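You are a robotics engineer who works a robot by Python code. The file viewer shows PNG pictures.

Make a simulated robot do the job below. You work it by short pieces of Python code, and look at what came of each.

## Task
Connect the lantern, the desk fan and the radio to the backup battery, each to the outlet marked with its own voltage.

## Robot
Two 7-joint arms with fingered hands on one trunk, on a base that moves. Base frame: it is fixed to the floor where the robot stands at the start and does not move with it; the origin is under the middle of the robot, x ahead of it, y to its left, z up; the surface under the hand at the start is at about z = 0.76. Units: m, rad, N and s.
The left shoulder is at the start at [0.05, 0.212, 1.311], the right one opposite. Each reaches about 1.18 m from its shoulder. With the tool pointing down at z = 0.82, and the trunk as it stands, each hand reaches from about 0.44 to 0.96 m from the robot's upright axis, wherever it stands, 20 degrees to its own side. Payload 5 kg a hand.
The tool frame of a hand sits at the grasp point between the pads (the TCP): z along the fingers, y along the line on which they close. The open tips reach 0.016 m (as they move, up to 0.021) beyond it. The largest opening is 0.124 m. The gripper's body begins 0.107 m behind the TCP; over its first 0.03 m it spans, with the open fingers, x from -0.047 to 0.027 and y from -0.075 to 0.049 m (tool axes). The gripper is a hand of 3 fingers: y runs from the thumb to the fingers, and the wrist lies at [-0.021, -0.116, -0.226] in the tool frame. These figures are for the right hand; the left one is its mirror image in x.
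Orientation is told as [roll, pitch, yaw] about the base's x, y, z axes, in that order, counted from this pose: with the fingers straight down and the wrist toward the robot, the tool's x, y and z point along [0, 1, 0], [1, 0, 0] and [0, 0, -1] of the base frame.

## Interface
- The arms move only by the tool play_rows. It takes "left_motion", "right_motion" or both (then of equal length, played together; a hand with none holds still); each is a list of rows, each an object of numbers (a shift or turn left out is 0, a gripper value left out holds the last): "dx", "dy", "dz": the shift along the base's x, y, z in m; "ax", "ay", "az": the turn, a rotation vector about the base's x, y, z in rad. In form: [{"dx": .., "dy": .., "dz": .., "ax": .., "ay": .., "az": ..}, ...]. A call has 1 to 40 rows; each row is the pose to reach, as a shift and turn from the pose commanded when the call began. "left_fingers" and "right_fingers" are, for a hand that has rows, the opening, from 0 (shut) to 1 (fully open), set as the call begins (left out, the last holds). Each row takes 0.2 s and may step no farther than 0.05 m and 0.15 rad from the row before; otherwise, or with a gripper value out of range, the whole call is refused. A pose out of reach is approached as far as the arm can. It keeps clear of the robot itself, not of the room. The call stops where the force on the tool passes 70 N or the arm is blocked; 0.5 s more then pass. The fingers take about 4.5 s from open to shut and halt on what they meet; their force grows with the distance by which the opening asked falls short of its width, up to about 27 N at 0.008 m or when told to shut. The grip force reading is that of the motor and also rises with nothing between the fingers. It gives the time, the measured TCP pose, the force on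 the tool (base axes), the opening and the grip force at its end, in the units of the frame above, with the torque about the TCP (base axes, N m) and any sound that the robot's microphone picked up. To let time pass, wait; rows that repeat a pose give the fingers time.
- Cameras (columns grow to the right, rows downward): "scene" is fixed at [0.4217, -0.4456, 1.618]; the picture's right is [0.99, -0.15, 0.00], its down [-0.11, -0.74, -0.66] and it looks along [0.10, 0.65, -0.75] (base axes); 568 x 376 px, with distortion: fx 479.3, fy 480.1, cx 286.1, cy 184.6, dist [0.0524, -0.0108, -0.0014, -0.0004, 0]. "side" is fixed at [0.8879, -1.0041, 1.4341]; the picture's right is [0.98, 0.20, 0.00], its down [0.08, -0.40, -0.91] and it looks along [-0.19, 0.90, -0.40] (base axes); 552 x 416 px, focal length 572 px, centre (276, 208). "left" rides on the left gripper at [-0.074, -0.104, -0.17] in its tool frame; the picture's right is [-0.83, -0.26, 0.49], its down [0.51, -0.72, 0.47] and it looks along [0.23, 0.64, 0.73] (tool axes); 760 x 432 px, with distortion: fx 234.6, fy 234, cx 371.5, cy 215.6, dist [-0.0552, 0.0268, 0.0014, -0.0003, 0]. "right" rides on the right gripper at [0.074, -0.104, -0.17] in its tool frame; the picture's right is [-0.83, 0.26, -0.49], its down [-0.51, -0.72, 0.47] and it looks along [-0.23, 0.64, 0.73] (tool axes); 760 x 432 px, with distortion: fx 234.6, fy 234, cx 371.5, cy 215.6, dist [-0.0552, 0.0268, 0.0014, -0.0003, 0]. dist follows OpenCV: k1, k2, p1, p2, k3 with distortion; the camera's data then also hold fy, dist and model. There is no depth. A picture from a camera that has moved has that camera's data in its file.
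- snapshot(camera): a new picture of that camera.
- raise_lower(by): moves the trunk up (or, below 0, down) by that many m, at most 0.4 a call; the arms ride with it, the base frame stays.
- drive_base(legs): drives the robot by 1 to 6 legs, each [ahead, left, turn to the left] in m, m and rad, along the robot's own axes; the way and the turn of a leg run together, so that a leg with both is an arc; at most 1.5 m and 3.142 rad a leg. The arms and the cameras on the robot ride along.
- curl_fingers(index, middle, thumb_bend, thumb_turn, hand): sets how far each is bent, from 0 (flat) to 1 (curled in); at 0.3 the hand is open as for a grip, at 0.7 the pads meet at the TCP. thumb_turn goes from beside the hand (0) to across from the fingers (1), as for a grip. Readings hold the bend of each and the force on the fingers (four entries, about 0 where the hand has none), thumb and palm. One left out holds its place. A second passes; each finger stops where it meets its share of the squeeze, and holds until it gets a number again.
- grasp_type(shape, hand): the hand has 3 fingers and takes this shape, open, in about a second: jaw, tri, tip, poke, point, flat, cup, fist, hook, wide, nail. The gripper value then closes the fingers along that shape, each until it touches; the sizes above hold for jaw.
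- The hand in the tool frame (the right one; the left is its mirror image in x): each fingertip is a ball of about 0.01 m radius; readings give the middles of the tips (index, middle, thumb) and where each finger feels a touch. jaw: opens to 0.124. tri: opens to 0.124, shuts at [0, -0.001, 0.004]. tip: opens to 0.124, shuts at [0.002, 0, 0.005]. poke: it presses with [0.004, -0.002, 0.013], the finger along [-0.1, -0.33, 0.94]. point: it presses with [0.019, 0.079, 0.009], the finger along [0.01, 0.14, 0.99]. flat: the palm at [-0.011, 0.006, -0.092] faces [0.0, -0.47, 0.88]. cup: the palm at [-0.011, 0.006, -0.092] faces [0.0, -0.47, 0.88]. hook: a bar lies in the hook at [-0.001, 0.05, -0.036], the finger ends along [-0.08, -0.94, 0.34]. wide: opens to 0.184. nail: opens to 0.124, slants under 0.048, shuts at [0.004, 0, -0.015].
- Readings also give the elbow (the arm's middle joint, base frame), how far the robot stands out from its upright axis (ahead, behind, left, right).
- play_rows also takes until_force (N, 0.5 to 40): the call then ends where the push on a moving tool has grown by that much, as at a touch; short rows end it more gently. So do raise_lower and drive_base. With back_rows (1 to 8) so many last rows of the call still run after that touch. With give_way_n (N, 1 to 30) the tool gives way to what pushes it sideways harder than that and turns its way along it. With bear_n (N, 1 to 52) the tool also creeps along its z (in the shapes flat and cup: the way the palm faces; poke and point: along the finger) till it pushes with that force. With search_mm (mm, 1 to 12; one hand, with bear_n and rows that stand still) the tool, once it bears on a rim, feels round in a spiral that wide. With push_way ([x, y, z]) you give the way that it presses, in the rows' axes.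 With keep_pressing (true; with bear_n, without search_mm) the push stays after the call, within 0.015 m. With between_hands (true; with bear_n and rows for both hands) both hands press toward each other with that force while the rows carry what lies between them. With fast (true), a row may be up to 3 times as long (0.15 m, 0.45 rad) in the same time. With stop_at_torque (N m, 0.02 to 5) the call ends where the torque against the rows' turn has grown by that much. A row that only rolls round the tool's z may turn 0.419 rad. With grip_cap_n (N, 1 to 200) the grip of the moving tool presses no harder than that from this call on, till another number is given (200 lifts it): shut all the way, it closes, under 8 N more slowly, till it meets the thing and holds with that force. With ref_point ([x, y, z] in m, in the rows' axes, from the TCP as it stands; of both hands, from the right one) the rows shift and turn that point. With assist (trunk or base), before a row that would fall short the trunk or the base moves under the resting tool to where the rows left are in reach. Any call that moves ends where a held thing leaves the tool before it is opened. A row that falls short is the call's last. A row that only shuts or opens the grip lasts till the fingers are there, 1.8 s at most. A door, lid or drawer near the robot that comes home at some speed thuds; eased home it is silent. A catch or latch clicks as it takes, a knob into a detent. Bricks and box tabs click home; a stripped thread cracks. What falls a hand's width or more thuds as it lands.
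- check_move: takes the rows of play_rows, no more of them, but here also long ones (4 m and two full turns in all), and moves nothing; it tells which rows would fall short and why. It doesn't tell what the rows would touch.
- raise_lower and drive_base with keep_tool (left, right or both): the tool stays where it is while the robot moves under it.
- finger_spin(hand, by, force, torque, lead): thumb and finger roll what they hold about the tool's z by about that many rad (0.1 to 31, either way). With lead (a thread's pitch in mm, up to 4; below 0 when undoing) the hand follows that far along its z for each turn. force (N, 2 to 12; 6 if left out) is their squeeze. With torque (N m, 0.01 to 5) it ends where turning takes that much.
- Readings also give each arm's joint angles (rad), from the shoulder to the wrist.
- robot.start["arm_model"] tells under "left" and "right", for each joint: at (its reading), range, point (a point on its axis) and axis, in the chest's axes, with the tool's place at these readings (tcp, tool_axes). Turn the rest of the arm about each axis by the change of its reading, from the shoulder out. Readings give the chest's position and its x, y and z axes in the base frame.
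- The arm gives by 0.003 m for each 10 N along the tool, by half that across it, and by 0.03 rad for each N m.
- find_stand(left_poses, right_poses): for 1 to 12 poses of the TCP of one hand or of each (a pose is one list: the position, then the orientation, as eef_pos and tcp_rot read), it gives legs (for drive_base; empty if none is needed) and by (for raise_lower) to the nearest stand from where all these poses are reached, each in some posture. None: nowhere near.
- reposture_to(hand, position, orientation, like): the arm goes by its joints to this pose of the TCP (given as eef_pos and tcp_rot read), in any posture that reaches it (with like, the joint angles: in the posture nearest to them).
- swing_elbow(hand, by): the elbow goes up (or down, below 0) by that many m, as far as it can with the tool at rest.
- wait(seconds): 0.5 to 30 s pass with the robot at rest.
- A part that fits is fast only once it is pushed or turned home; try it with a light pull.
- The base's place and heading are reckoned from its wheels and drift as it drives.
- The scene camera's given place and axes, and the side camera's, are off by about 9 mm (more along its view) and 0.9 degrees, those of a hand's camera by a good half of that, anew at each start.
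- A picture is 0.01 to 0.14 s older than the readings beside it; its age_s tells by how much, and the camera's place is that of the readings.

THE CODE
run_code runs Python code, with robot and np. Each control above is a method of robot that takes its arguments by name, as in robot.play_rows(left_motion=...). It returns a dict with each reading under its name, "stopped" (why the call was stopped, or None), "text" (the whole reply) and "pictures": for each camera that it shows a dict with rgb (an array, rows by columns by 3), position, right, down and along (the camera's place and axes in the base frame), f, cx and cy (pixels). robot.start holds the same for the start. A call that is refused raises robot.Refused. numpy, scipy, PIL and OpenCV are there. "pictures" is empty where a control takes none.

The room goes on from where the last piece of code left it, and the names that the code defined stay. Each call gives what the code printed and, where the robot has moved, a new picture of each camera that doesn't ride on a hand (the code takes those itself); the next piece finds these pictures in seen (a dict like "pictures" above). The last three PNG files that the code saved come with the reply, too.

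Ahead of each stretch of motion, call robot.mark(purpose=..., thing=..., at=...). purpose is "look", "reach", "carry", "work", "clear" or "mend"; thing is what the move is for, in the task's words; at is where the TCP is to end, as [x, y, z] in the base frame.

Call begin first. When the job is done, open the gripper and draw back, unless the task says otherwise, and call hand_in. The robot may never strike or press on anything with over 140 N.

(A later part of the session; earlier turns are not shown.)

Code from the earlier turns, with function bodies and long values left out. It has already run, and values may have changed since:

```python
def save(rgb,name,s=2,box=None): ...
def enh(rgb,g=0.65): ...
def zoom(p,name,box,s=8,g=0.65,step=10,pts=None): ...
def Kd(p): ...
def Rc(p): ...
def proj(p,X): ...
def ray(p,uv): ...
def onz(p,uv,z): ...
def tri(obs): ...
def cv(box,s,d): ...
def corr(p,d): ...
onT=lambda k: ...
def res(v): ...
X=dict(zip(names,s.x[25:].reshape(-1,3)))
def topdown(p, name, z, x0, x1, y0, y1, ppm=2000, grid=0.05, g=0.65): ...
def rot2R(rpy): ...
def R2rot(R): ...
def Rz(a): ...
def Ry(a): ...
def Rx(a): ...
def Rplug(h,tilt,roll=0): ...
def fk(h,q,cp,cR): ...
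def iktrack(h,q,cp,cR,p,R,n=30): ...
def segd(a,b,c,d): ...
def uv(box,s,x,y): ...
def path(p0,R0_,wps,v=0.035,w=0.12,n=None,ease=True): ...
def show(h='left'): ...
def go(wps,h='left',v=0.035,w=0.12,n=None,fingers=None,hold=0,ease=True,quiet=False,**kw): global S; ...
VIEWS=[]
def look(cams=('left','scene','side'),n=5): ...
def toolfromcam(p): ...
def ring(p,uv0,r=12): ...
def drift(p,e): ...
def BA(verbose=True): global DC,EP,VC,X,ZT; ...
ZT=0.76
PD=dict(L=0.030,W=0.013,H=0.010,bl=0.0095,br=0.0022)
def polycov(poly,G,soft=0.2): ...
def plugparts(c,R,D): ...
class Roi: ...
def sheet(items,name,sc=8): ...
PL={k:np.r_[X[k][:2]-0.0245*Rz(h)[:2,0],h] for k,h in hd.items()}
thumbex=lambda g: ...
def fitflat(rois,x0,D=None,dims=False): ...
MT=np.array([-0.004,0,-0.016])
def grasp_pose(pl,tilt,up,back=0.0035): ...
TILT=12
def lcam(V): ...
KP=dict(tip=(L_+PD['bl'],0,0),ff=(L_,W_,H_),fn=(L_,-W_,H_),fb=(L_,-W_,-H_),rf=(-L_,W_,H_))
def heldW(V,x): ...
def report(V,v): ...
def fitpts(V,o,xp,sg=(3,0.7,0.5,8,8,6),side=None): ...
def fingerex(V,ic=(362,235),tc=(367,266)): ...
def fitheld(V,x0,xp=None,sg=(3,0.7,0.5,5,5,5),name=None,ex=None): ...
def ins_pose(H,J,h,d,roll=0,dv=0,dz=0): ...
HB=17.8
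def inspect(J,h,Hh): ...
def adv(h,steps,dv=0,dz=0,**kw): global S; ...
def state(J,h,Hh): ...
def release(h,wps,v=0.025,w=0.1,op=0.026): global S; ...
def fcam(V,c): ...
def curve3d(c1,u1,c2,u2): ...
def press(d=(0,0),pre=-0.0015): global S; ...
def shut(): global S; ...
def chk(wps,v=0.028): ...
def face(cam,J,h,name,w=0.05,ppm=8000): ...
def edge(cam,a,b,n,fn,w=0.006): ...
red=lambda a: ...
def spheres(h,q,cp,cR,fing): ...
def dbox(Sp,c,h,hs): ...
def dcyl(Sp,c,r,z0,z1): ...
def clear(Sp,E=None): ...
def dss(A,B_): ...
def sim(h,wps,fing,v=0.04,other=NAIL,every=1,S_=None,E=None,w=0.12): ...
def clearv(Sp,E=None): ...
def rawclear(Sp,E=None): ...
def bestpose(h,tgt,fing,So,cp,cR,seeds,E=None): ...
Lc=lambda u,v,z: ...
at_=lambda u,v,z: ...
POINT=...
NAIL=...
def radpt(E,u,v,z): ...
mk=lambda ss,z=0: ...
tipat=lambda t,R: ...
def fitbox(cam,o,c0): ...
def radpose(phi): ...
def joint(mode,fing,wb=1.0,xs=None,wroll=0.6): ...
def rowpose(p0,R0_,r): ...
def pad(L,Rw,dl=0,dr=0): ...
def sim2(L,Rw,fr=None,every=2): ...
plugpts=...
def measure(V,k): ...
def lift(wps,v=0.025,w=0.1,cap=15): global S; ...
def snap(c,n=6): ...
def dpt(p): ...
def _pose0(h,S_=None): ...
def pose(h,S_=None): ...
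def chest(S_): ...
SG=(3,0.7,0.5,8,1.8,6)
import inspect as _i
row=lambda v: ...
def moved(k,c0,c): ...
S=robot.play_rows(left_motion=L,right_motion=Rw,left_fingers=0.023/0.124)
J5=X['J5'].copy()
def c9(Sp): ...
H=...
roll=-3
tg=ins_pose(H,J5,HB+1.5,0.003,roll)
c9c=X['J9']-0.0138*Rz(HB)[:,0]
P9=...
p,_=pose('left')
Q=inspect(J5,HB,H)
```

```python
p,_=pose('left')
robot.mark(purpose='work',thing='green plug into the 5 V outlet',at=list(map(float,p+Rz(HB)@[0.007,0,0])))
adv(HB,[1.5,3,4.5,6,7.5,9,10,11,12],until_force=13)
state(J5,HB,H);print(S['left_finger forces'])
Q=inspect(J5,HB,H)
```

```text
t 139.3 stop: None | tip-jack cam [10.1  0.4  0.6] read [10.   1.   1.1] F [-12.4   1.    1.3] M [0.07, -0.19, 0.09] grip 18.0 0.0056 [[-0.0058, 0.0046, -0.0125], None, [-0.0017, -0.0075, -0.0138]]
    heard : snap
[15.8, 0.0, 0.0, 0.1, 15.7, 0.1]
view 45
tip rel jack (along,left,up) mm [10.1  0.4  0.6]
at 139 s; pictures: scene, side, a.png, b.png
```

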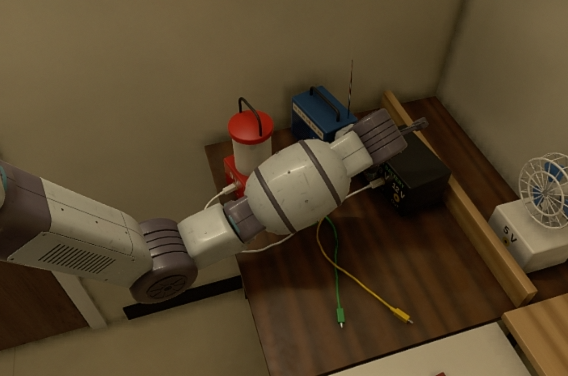

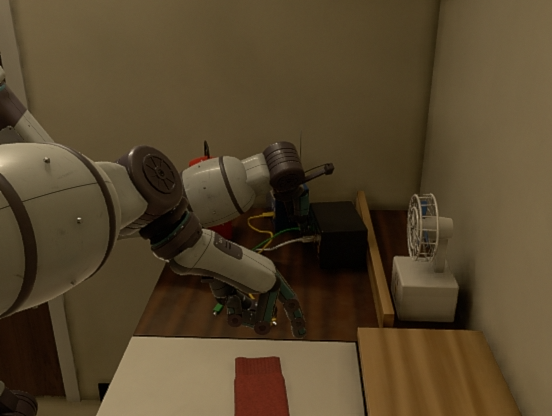

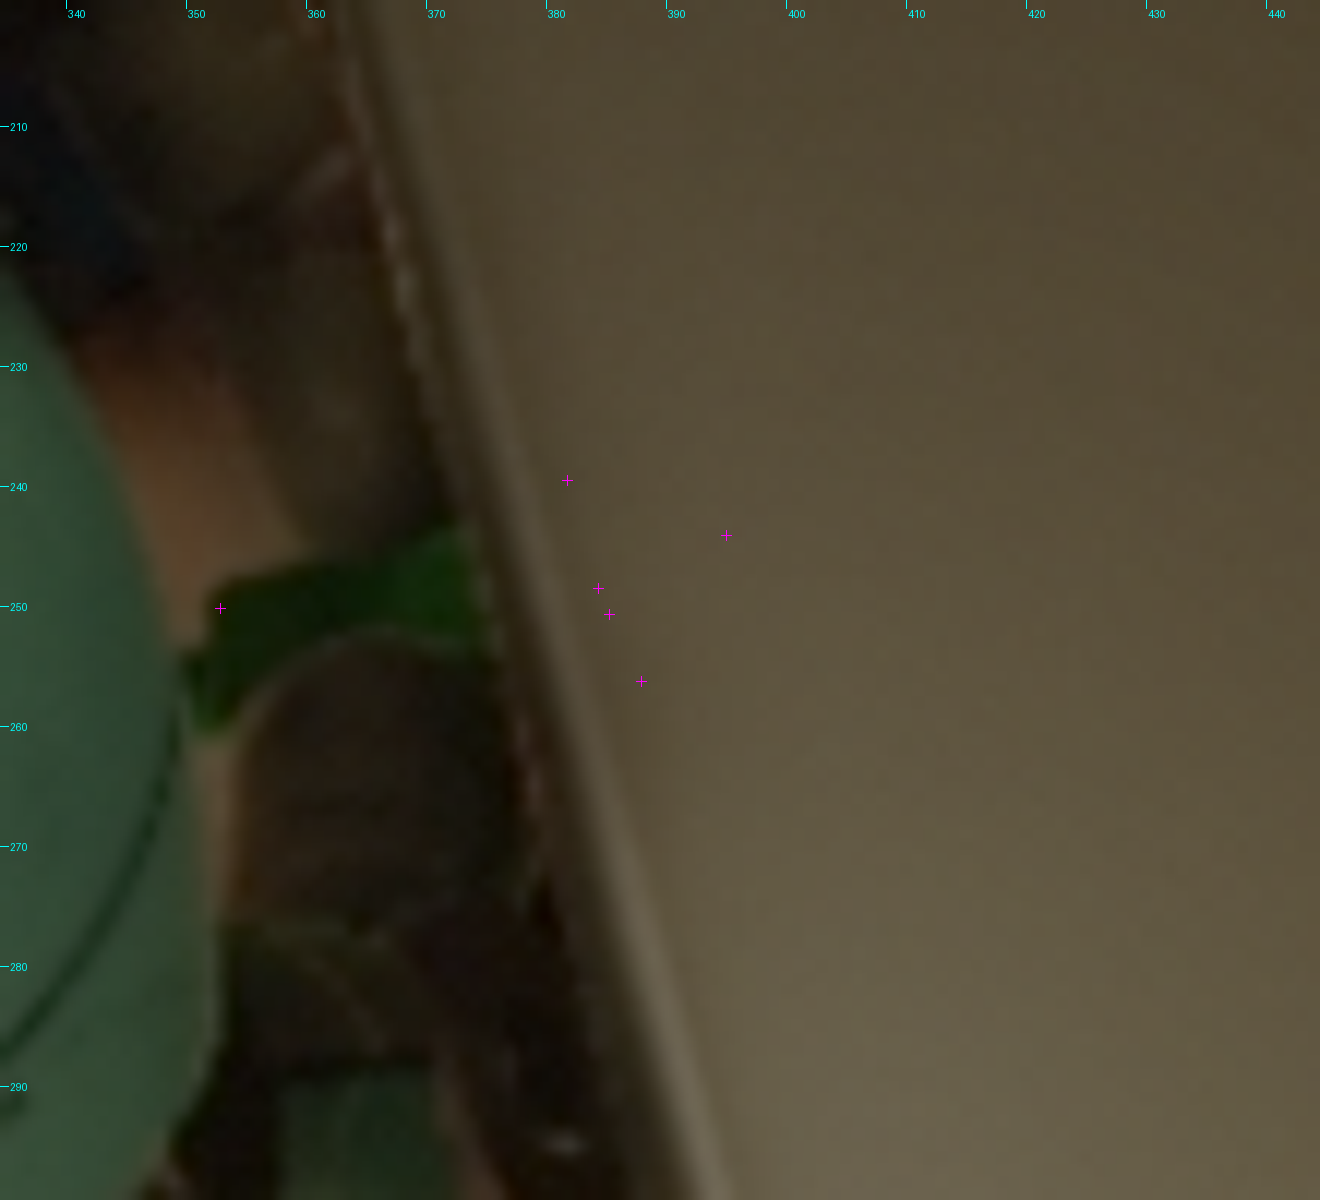

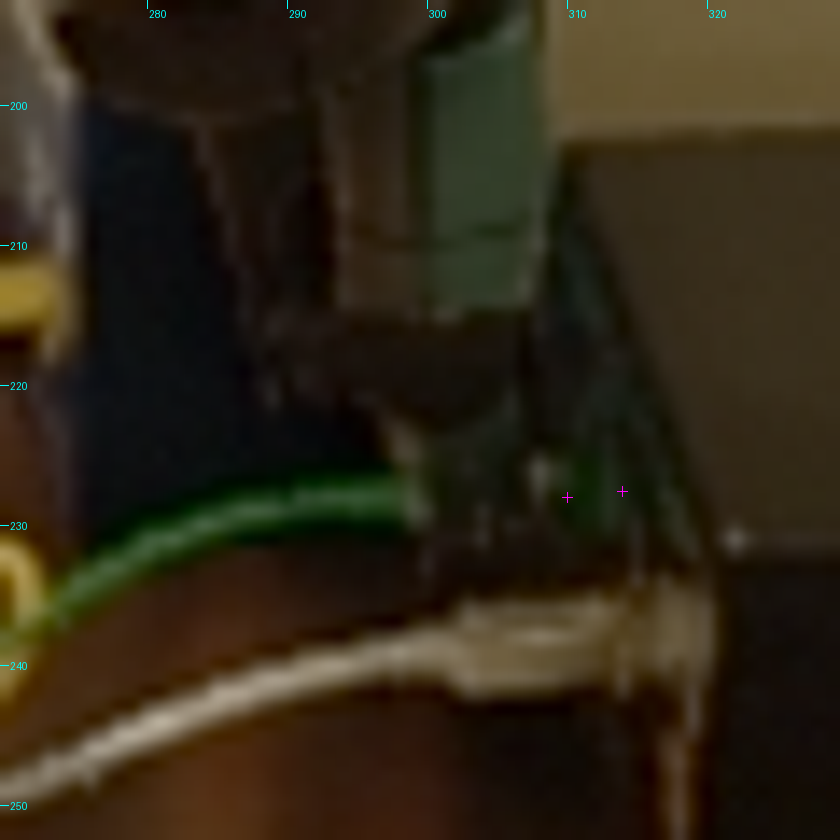

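```python
p,_=pose('left')
robot.mark(purpose='work',thing='light pull on the plug in the 5 V outlet',at=list(map(float,p-Rz(HB)@[0.002,0,0])))
adv(HB,[-2,-4,-6,-7,-7,-7])
state(J5,HB,H);print(S['left_finger forces'])
Q=look()
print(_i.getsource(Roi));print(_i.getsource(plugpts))
topdown(fcam(Q,'scene'),'a.png',0.7655,0.5,0.76,-0.12,0.1,ppm=4000,grid=0.02)
zoom(Q['left'],'b.png',(335,200,445,300),9)
```

```text
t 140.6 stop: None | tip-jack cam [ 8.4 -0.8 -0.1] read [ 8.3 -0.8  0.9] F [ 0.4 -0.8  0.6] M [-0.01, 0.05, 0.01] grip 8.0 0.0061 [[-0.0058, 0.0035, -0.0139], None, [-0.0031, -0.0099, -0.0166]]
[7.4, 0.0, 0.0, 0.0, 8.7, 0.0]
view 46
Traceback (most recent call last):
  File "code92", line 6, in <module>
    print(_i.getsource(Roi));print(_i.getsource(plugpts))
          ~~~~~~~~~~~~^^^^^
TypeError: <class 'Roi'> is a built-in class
at 141 s; pictures: scene, side
```

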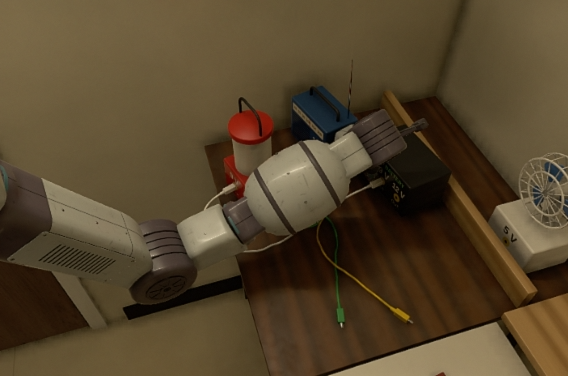

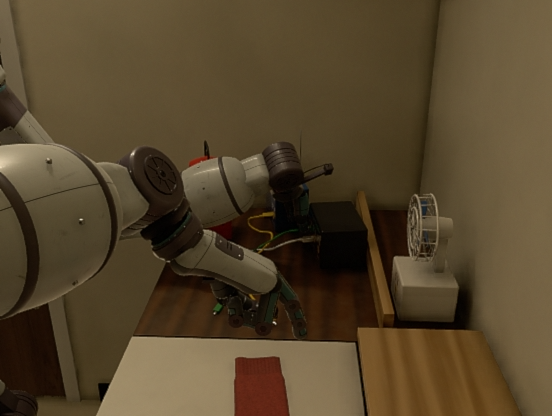

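```python
adv(HB,[-1,-1.6,-1.6,-1.6])
state(J5,HB,H);print(S['left_finger forces'])
Q=look()
topdown(fcam(Q,'scene'),'a.png',0.7655,0.5,0.76,-0.12,0.1,ppm=4000,grid=0.02)
zoom(Q['left'],'b.png',(335,200,445,300),9)
```

```text
t 141.7 stop: None | tip-jack cam [ 8.2 -0.6 -0.4] read [ 8.  -0.6  0.5] F [ 3.1 -1.7  0.1] M [-0.01, 0.02, -0.03] grip 18.8 0.0058 [[-0.0026, 0.0039, -0.0107], None, [-0.0031, -0.0084, -0.0129]]
[15.9, 0.1, 0.1, 0.0, 17.2, 0.0]
view 47
at 142 s; pictures: scene, side, a.png, b.png
```

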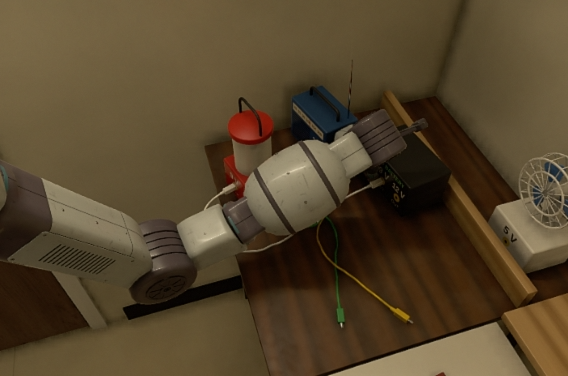

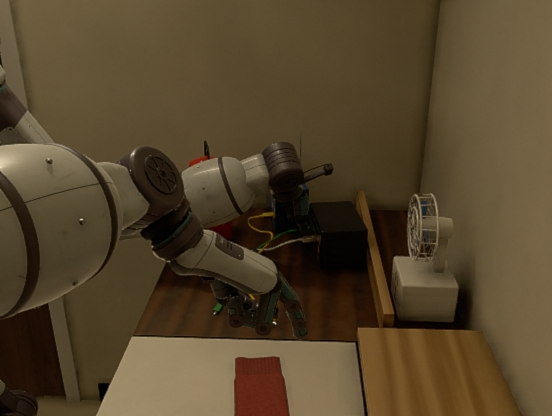

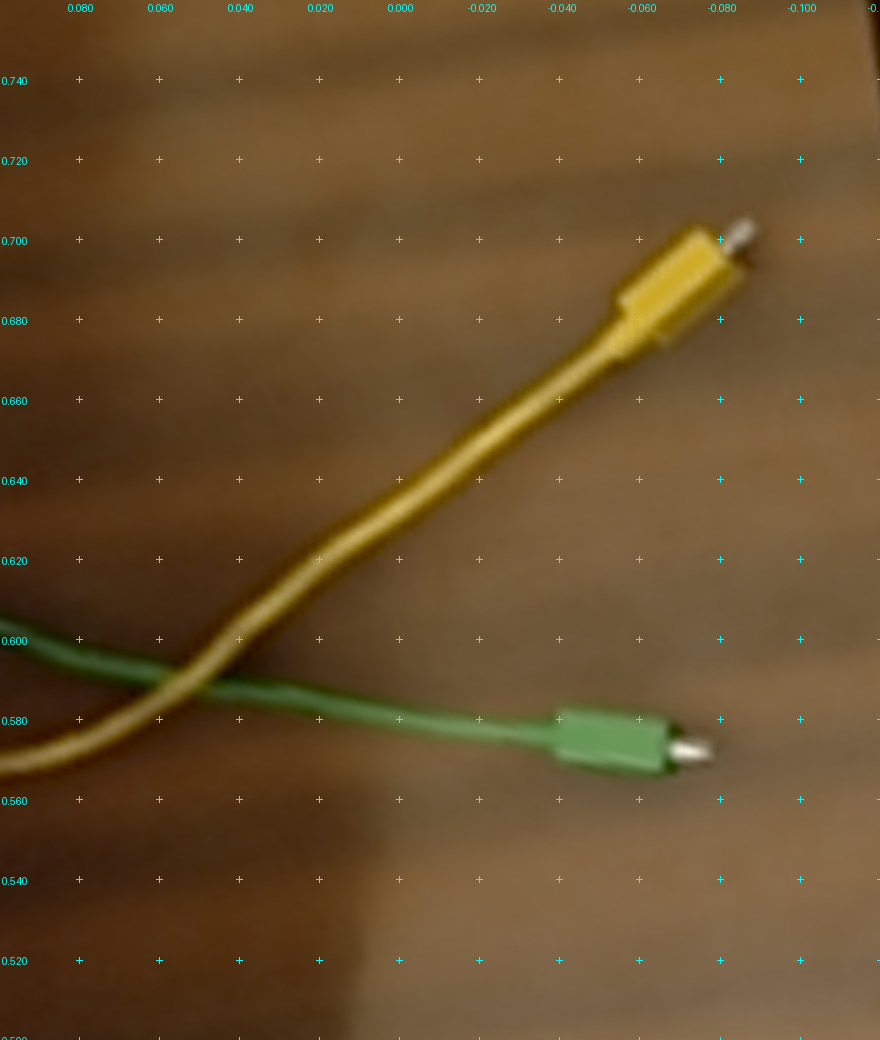

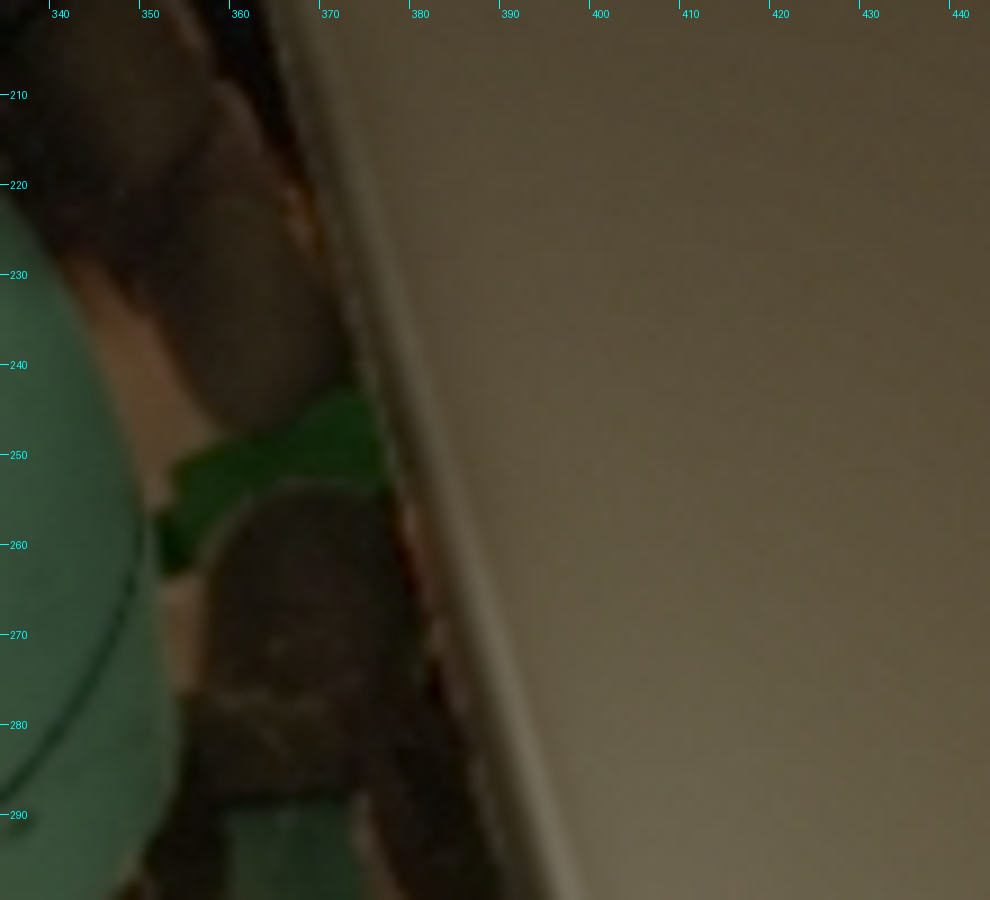

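```python
PL['yB']=np.array([0.6897,-0.0695,-50.0])
gp=grasp_pose(PL['yB']+[0,0,4],TILT,0.04,back=0.02)
p0,R0_=pose('left');B=Rz(HB)
wl=[(p0+B@[-0.002,-0.001,0.02],R0_),(p0+B@[-0.012,-0.04,0.048],Rplug(18,TILT,0)),((0.69,0.09,0.84),Rplug(-15,TILT)),gp]
ok=sim('left',wl,NAIL,other=POINT,v=0.028)
```

```text
0 [0.697 0.28  0.802] [ 0.76  0.09 -0.06  1.55 -0.51 -1.76  1.57] e 0.000 elb [0.26 0.04 0.89] {'rad': (0.003, 19), 'ant': (0.028, 18), 'bat': (0.01, 20), 'tab': (0.046, 21)} arm (0.403, (26, 2))
1 [0.698 0.273 0.82 ] [ 0.77  0.07 -0.05  1.58 -0.55 -1.78  1.53] e 0.000 elb [0.27 0.03 0.89] {'rad': (0.011, 19), 'ant': (0.029, 19), 'bat': (0.011, 20)} arm (0.39, (26, 2))
2 [0.699 0.246 0.836] [ 0.76  0.   -0.05  1.62 -0.65 -1.8   1.46] e 0.000 elb [0.28 0.   0.89] {'rad': (0.038, 19), 'bat': (0.016, 20)} arm (0.356, (26, 2))
3 [0.699 0.221 0.838] [ 0.74 -0.05 -0.04  1.66 -0.69 -1.78  1.4 ] e 0.000 elb [ 0.27 -0.02  0.88] {'bat': (0.023, 20)} arm (0.333, (26, 2))
4 [0.698 0.194 0.839] [ 0.7  -0.06 -0.07  1.71 -0.68 -1.76  1.34] e 0.000 elb [ 0.26 -0.03  0.88] {'bat': (0.029, 20)} arm (0.318, (26, 2))
5 [0.696 0.165 0.839] [ 0.66 -0.06 -0.11  1.77 -0.64 -1.74  1.27] e 0.000 elb [ 0.24 -0.04  0.87] {'bat': (0.036, 20)} arm (0.306, (26, 2))
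6 [0.694 0.137 0.84 ] [ 0.62 -0.05 -0.15  1.82 -0.59 -1.71  1.2 ] e 0.000 elb [ 0.23 -0.04  0.86] {'bat': (0.043, 19)} arm (0.298, (26, 2))
7 [0.692 0.109 0.84 ] [ 0.59 -0.04 -0.18  1.87 -0.54 -1.68  1.13] e 0.000 elb [ 0.21 -0.05  0.86] {'bat': (0.047, 19)} arm (0.283, (0, 2))
8 [0.689 0.081 0.84 ] [ 0.57 -0.03 -0.22  1.91 -0.5  -1.66  1.08] e 0.000 elb [ 0.2  -0.05  0.85] {} arm (0.266, (0, 2))
9 [0.687 0.055 0.836] [ 0.54 -0.03 -0.25  1.94 -0.46 -1.64  1.03] e 0.000 elb [ 0.19 -0.05  0.85] {} arm (0.251, (0, 2))
10 [0.685 0.028 0.83 ] [ 0.51 -0.02 -0.29  1.96 -0.42 -1.6   0.99] e 0.000 elb [ 0.18 -0.05  0.85] {} arm (0.239, (0, 2))
11 [0.682 0.002 0.82 ] [ 0.49 -0.01 -0.32  1.97 -0.38 -1.57  0.95] e 0.000 elb [ 0.16 -0.05  0.84] {} arm (0.224, (2, 2))
12 [ 0.679 -0.024  0.809] [ 0.47  0.   -0.36  1.97 -0.34 -1.53  0.91] e 0.000 elb [ 0.15 -0.05  0.84] {} arm (0.209, (2, 2))
13 [ 0.677 -0.044  0.799] [ 0.45  0.01 -0.39  1.97 -0.31 -1.49  0.88] e 0.000 elb [ 0.14 -0.05  0.84] {'tab': (0.044, 21)} arm (0.199, (2, 2))
14 [ 0.675 -0.055  0.794] [ 0.45  0.02 -0.4   1.97 -0.3  -1.47  0.87] e 0.000 elb [ 0.14 -0.05  0.84] {'tab': (0.039, 21)} arm (0.195, (2, 2))
15 every row is in reach
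at 142 s; pictures: scene, side
```

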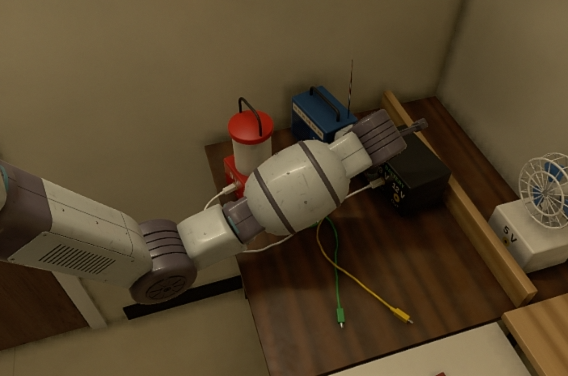

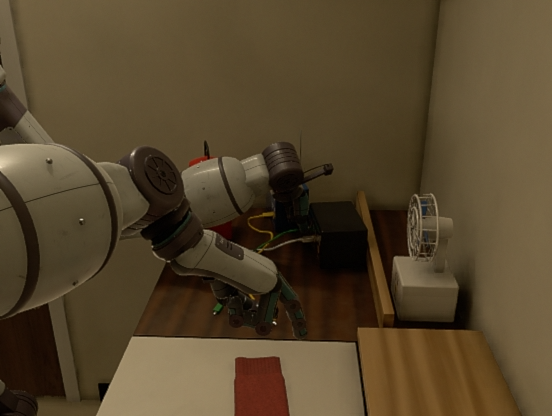

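```python
def rel(wps,first,op,v=0.028,w=0.12):
    global S
    p0,R0_=pose('left');first=np.array(first)
    rows=[{},{},{},row(first*0.4),row(first)]+[dict(r,dx=r['dx']+first[0],dy=r['dy']+first[1],dz=r['dz']+first[2]) for r in path(p0+first,R0_,wps,v,w)]
    S=robot.play_rows(left_motion=rows,left_fingers=op/0.124);show()
robot.mark(purpose='reach',thing='yellow plug for the 12 V outlet',at=list(map(float,gp[0])))
rel(wl[1:],B@[-0.001,0,0.019],0.017)
Q=look();m=measure(Q,'yB')
u=proj(lcam(Q),np.r_[m[:2],ZT+.0045])[0].astype(int)
PL['yB']=m
zoom(Q['left'],'a.png',(u[0]-60,u[1]-50,u[0]+60,u[1]+50),9,pts=proj(lcam(Q),plugpts('yB')))
zoom(Q['scene'],'b.png',(200,80,460,260),5)
```

```text
t 147.8 stop None pos [ 0.6708 -0.0534  0.7916] rot [-0.203  0.     0.771] F [-0.7, -0.5, 0.6] M [0.02, 0.02, 0.02] open 0.0168 grip 0.0 [0.0, 0.0, 0.0, 0.1, 0.0, 0.1]
   tips [[-0.0046, 0.0193, -0.0142], [0.0117, -0.0046, -0.0567], [-0.0027, -0.0197, -0.0156]] q [ 0.552  0.222 -0.585  1.969 -0.171 -1.532  1.101] elbow [0.1498 0.0501 0.8591]
    left joints allow a turn about the tool's z of : [4.712, -1.222]
    stops so far : 1
view 48
yB [  0.6897  -0.0695 -50.    ] -> [  0.6877  -0.0675 -48.3972] 1.2800991162525985
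at 148 s; pictures: scene, side, a.png, b.png
```

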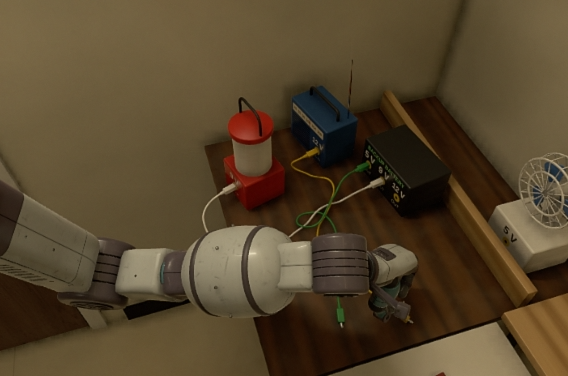

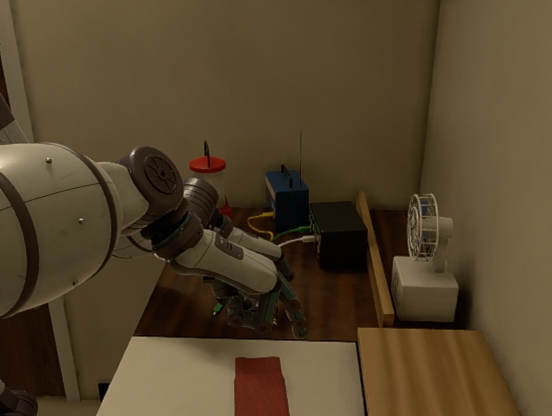

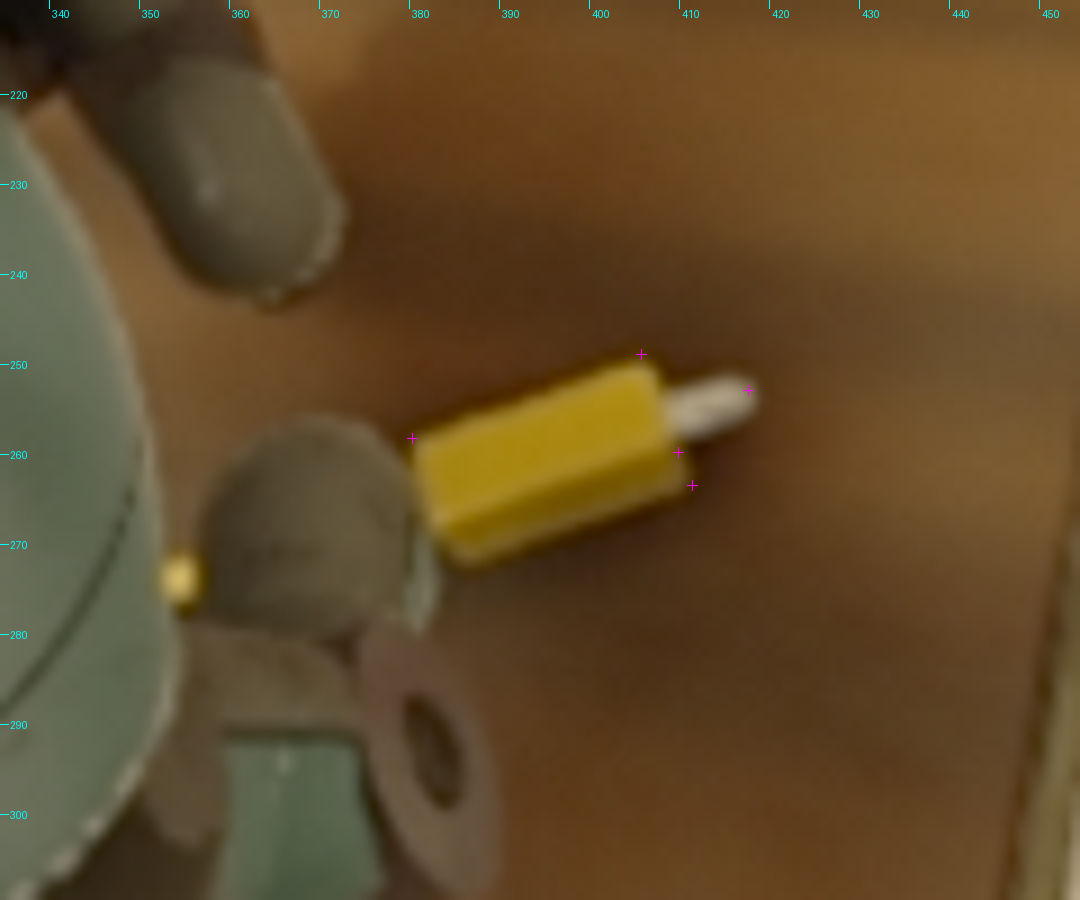

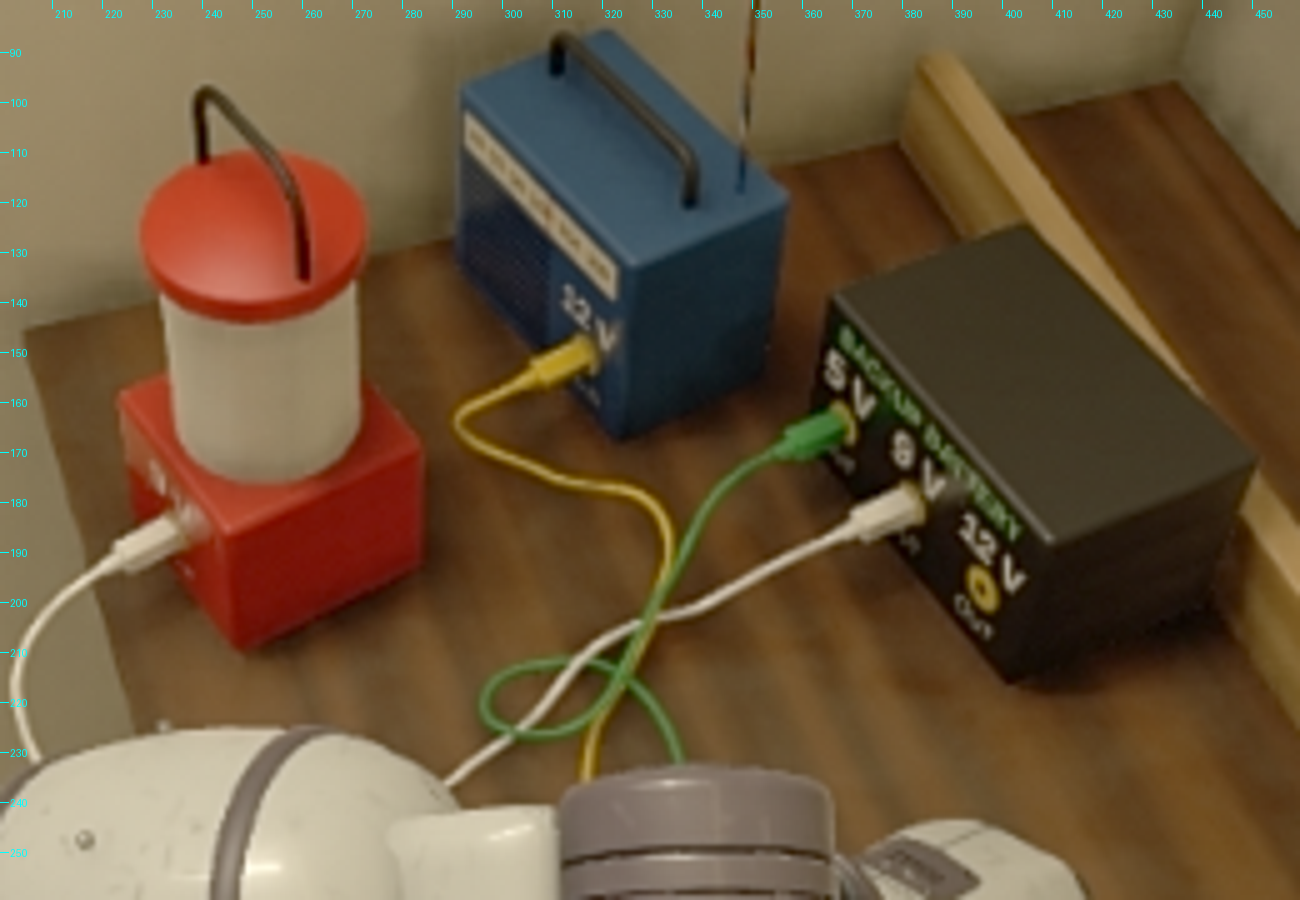

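```python
print(PD,KP,MT)
PDflat=dict(PD);KPflat={k:np.array(v) for k,v in KP.items()}
PD['W'],PD['H']=PDflat['H'],PDflat['W']
m=measure(Q,'yB')
for k,v in KPflat.items(): KP[k]=np.array([v[0],np.sign(v[1])*abs(v[2]),np.sign(v[2])*abs(v[1])])
c=np.r_[m[:2],ZT+PD['H']/2]
zoom(Q['left'],'a.png',(u[0]-40,u[1]-30,u[0]+40,u[1]+30),14,pts=proj(lcam(Q),[c+Rz(m[2])@v for v in KP.values()]))
```

```text
{'L': 0.0275, 'W': 0.0127, 'H': 0.009, 'bl': 0.0095, 'br': 0.0022} {'tip': (0.02325, 0, 0), 'ff': (0.01375, 0.00635, 0.0045), 'fn': (0.01375, -0.00635, 0.0045), 'fb': (0.01375, -0.00635, -0.0045), 'rf': (-0.01375, 0.00635, 0.0045)} [-0.004  0.    -0.016]
yB [  0.6877  -0.0675 -48.3972] -> [  0.687   -0.0683 -48.153 ] 1.2585948847505517
at 148 s; pictures: a.png
```

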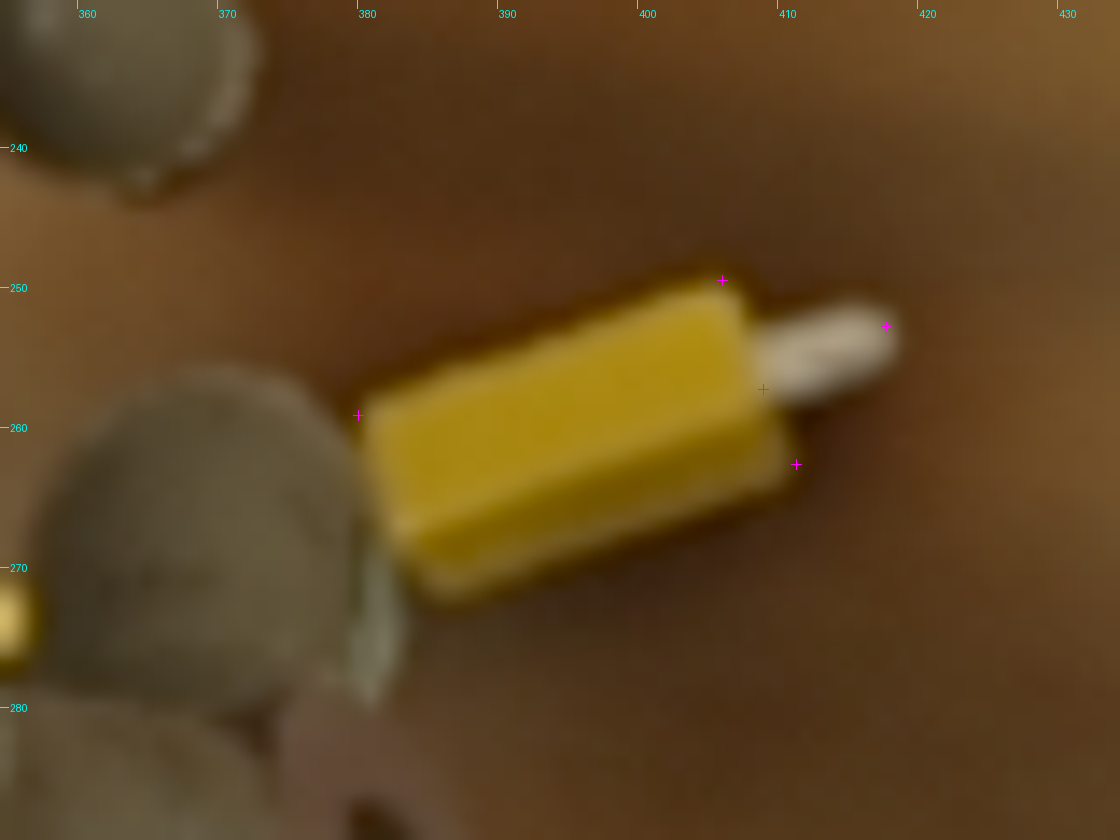

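```python
PL['yB']=m
g=grasp_pose(m+[0,0,3],TILT,0.002,back=0.0035)
robot.mark(purpose='reach',thing='yellow plug for the 12 V outlet',at=list(map(float,g[0])))
go([grasp_pose(m+[0,0,3],TILT,0.02,back=0.005),g],v=0.012,w=0.08)
Q=look(('left',))
zoom(Q['left'],'a.png',(335,200,445,300),10,pts=np.vstack([proj(lcam(Q),[c+Rz(m[2])@v for v in KP.values()]),[[369,251]]]))
print(pose('left')[0],g[0])
```

```text
t 149.5 stop None pos [ 0.6819 -0.0668  0.7582] rot [-0.212 -0.004  0.78 ] F [0.3, -0.1, 0.2] M [0.01, -0.04, 0.01] open 0.0168 grip 0.2 [0.0, 0.0, 0.1, 0.0, 0.1, 0.1]
   tips [[-0.0046, 0.0193, -0.0142], [0.0117, -0.0046, -0.0567], [-0.0027, -0.0197, -0.0156]] q [ 0.555  0.22  -0.632  1.894 -0.195 -1.468  1.169] elbow [0.1515 0.0509 0.8566]
    left joints allow a turn about the tool's z of : [4.712, -1.396]
    stops so far : 1
view 49
[ 0.6851 -0.0683  0.7591] [ 0.6841 -0.0654  0.756 ]
at 150 s; pictures: scene, side, a.png
```

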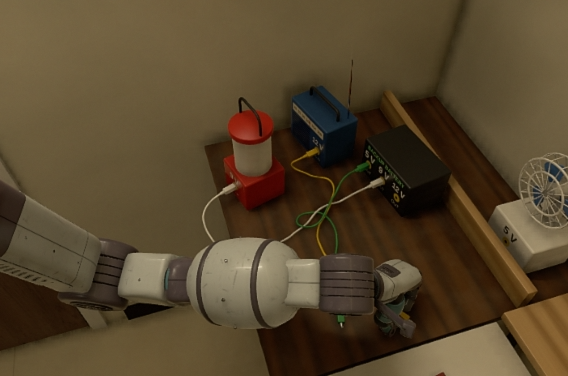

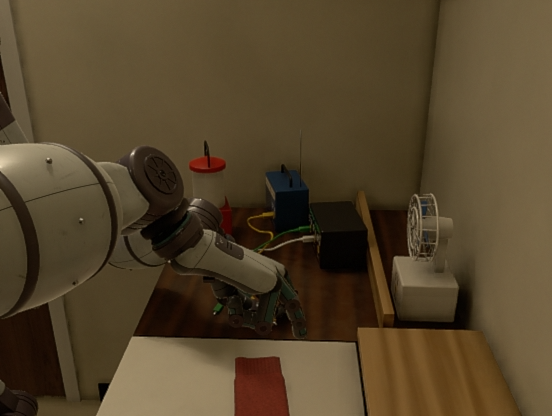

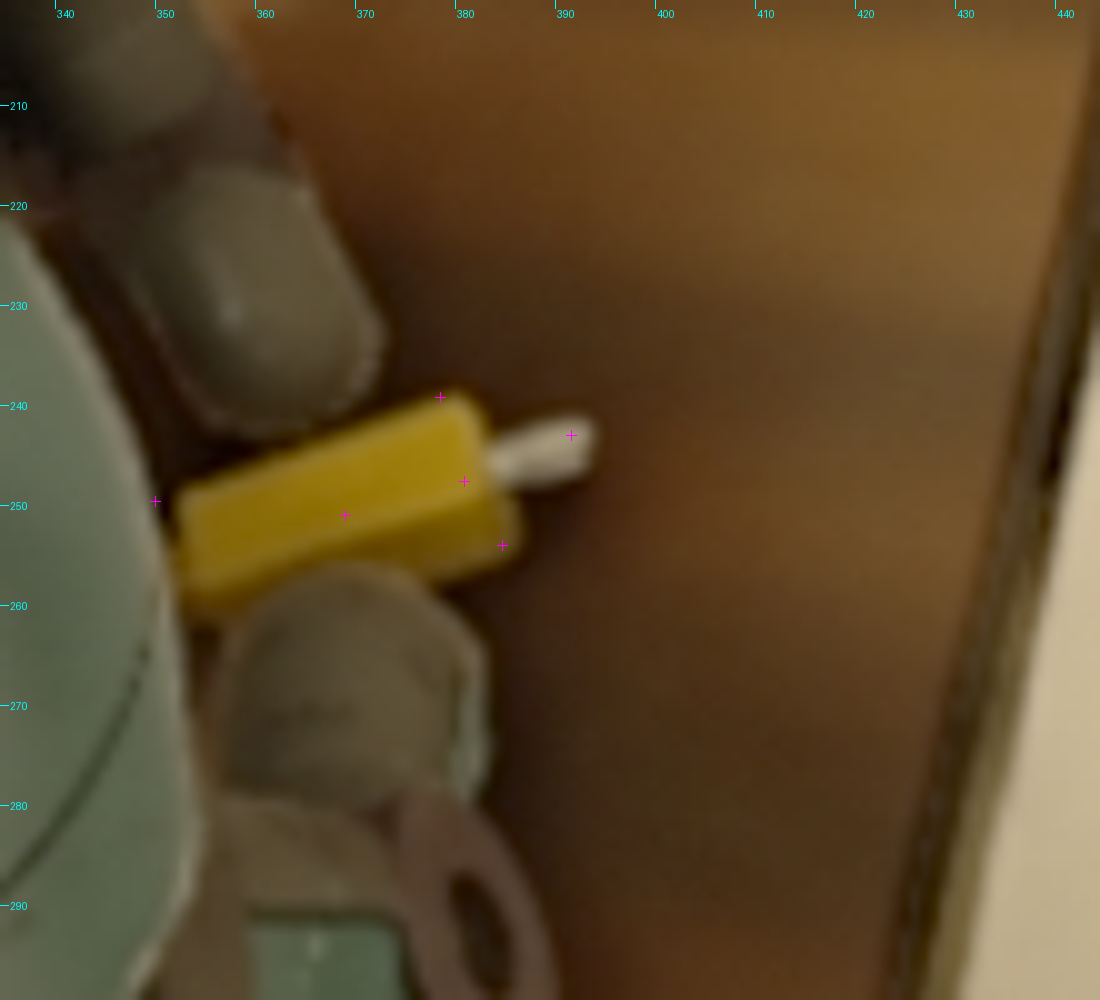

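```python
robot.mark(purpose='reach',thing='yellow plug for the 12 V outlet',at=list(map(float,g[0]+[0.0007,0.0014,-0.002])))
if press((0.0007,0.0014),pre=-0.0035): shut()
Q=look(('left',))
zoom(Q['left'],'a.png',(335,200,445,300),10)
```

```text
press None [ 0.6846 -0.0665  0.7536] [0.6825, -0.0668, 0.7541] [0.0, -0.64, 2.23] [None, None, [0.0018, -0.0111, -0.0065]]
t 152.2 stop None pos [ 0.6825 -0.0665  0.7536] rot [-0.212 -0.004  0.78 ] F [-0.6, -0.4, 1.6] M [0.0, -0.02, -0.03] open 0.0085 grip 4.9 [3.0, 0.0, 0.0, 0.1, 4.5, 0.1]
   tips [[-0.0052, 0.0138, -0.0155], [0.0113, -0.0044, -0.0638], [-0.0025, -0.015, -0.017]] q [ 0.553  0.222 -0.63   1.883 -0.197 -1.456  1.171] elbow [0.151  0.0483 0.8546]
    left_touch : [[-0.0048, 0.0049, -0.0151], None, [-0.0014, -0.0061, -0.0142]]
    left joints allow a turn about the tool's z of : [4.712, -1.396]
    stops so far : 1
view 50
at 152 s; pictures: scene, side, a.png
```

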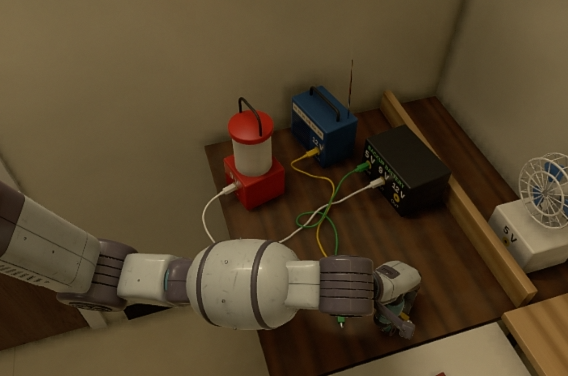

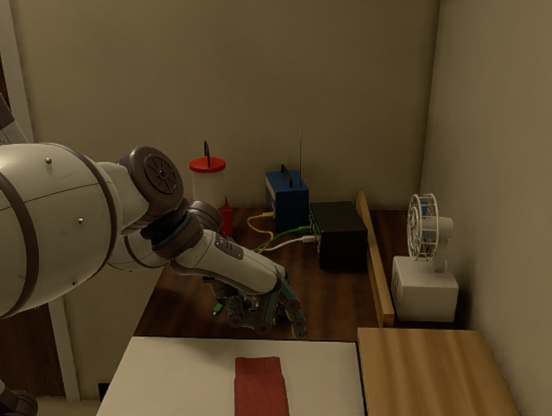

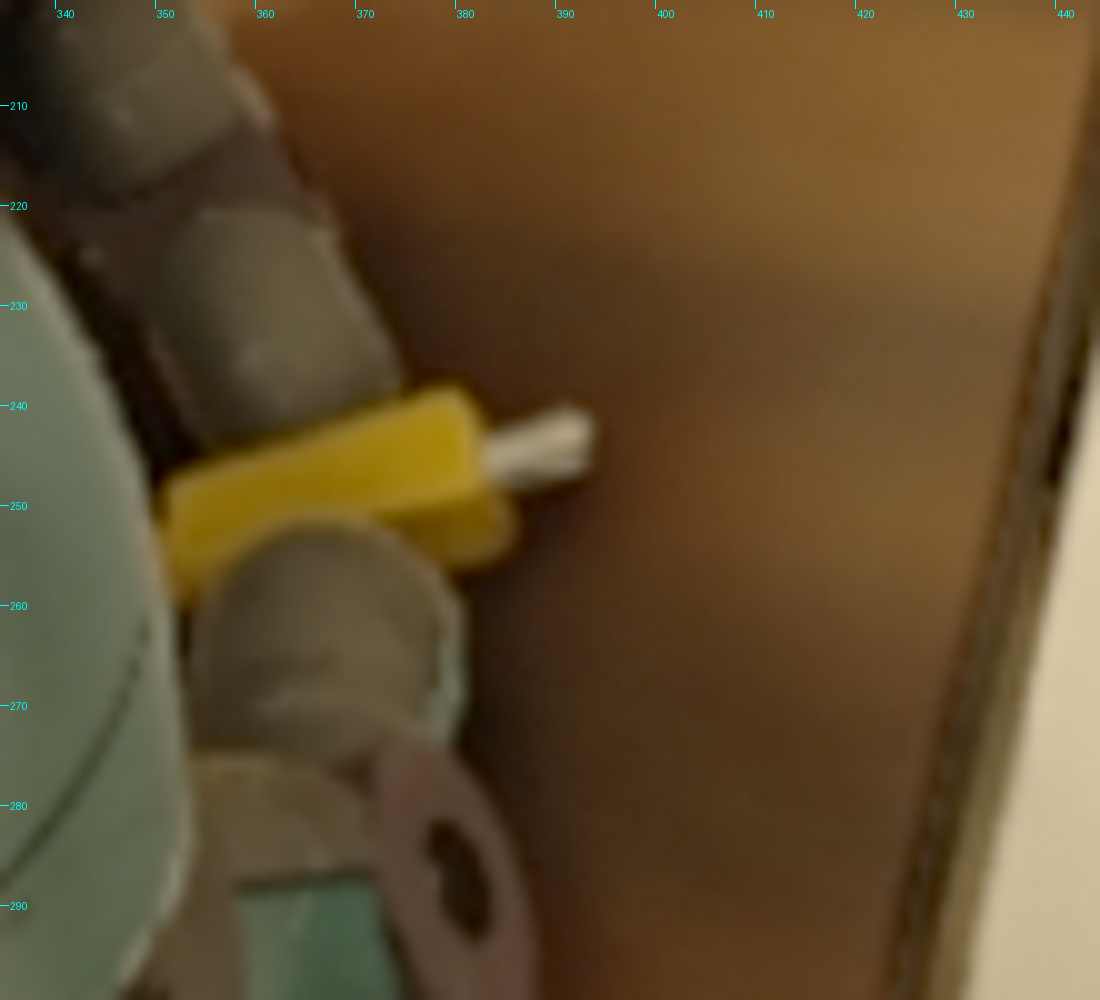

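```python
H=fitpts(Q,cv((335,200,445,300),10,dict(tip=(592,432),ff=(460,383),fn=(488,470),fb=(524,542),rf=(163,483))),np.array([-6,-0.7,-11.3,-3,0.5,0]),sg=SG);print(H)
J12=X['J12'].copy();cp,cR=chest(S)
for r in (0,4,8,12):
    for d in (0.008,-0.0095):
        p,R=ins_pose(H,J12,HB,d,r)
        q,e,pts=iktrack('left',S['left_joint angles'],cp,cR,p,R);Sp=spheres('left',q,cp,cR,NAIL)
        print(r,d,np.round(q,2),'%.3f'%e,clear(Sp),c9(Sp))
roll=6
view=ins_pose(H,J12,HB,0.025,roll,dv=-0.004,dz=0.012);print(view[0])
p0,R0_=pose('left')
wl=[(p0+[0.003,0.012,0.045],Rplug(-40,TILT)),((0.705,0.07,0.818),Rplug(0,TILT,3)),view]
ok=sim('left',wl,NAIL,other=POINT,v=0.03,every=2)
```

```text
held [ -6.2  -1.1 -11.2  -3.9   1.4  -1.5] tip [ 0.7013 -0.087   0.7653] tip in tool [-0.0287 -0.0027 -0.0058] heading -49.4 pitch(down) 1.4
  res [ 0.7 -0.6  0.5  0.4 -0.9  0.1 -0.9 -0.3  0.5  0.1 -0.1 -0.6  0.2 -0.1  0.5 -0.2]
[ -6.1748  -1.1134 -11.225   -3.9297   1.4066  -1.4534]
0 0.008 [ 0.73 -0.04 -0.17  1.54 -0.67 -1.81  1.67] 0.000 {'bat': (0.024, 20), 'tab': (0.032, 21)} (np.float64(0.0085), 20)
0 -0.0095 [ 0.77 -0.03 -0.19  1.49 -0.64 -1.8   1.7 ] 0.000 {'bat': (0.007, 20), 'tab': (0.032, 21)} (np.float64(0.0074), 20)
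4 0.008 [ 0.73 -0.04 -0.2   1.52 -0.74 -1.8   1.68] 0.000 {'bat': (0.024, 20), 'tab': (0.032, 16)} (np.float64(0.0092), 20)
4 -0.0095 [ 0.77 -0.03 -0.21  1.47 -0.71 -1.8   1.7 ] 0.000 {'bat': (0.007, 20), 'tab': (0.032, 16)} (np.float64(0.0081), 20)
8 0.008 [ 0.73 -0.05 -0.22  1.5  -0.8  -1.8   1.69] 0.000 {'bat': (0.024, 20), 'tab': (0.031, 16)} (np.float64(0.0102), 20)
8 -0.0095 [ 0.77 -0.03 -0.24  1.44 -0.77 -1.8   1.71] 0.000 {'bat': (0.007, 20), 'tab': (0.031, 16)} (np.float64(0.0092), 20)
12 0.008 [ 0.73 -0.05 -0.25  1.47 -0.86 -1.8   1.7 ] 0.000 {'bat': (0.024, 20), 'tab': (0.029, 15)} (np.float64(0.0116), 20)
12 -0.0095 [ 0.77 -0.04 -0.26  1.42 -0.83 -1.8   1.72] 0.000 {'bat': (0.007, 20), 'tab': (0.029, 15)} (np.float64(0.0106), 20)
[0.7018 0.1629 0.7997]
0 [ 0.685 -0.065  0.767] [ 0.56  0.21 -0.62  1.9  -0.2  -1.49  1.17] e 0.000 elb [0.16 0.05 0.86] {'tab': (0.012, 21)} arm (0.186, (2, 14))
2 [ 0.689 -0.048  0.802] [ 0.59  0.18 -0.59  1.93 -0.24 -1.61  1.21] e 0.000 elb [0.17 0.04 0.86] {'tab': (0.047, 21)} arm (0.188, (2, 14))
4 [ 0.696 -0.015  0.811] [ 0.61  0.14 -0.55  1.9  -0.34 -1.7   1.31] e 0.000 elb [0.19 0.03 0.86] {} arm (0.198, (0, 2))
6 [0.702 0.029 0.817] [ 0.63  0.09 -0.48  1.83 -0.47 -1.78  1.41] e 0.000 elb [0.21 0.01 0.86] {} arm (0.211, (0, 2))
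8 [0.705 0.075 0.818] [ 0.64 -0.04 -0.33  1.75 -0.66 -1.79  1.44] e 0.000 elb [ 0.23 -0.04  0.86] {} arm (0.236, (0, 2))
10 [0.704 0.128 0.809] [ 0.66 -0.12 -0.19  1.65 -0.82 -1.77  1.51] e 0.000 elb [ 0.25 -0.07  0.87] {'bat': (0.046, 20)} arm (0.267, (26, 2))
12 [0.702 0.163 0.8  ] [ 0.69 -0.14 -0.12  1.58 -0.89 -1.76  1.59] e 0.000 elb [ 0.27 -0.07  0.88] {'bat': (0.041, 20), 'tab': (0.044, 16)} arm (0.282, (26, 2))
13 every row is in reach
at 152 s; pictures: scene, side
```

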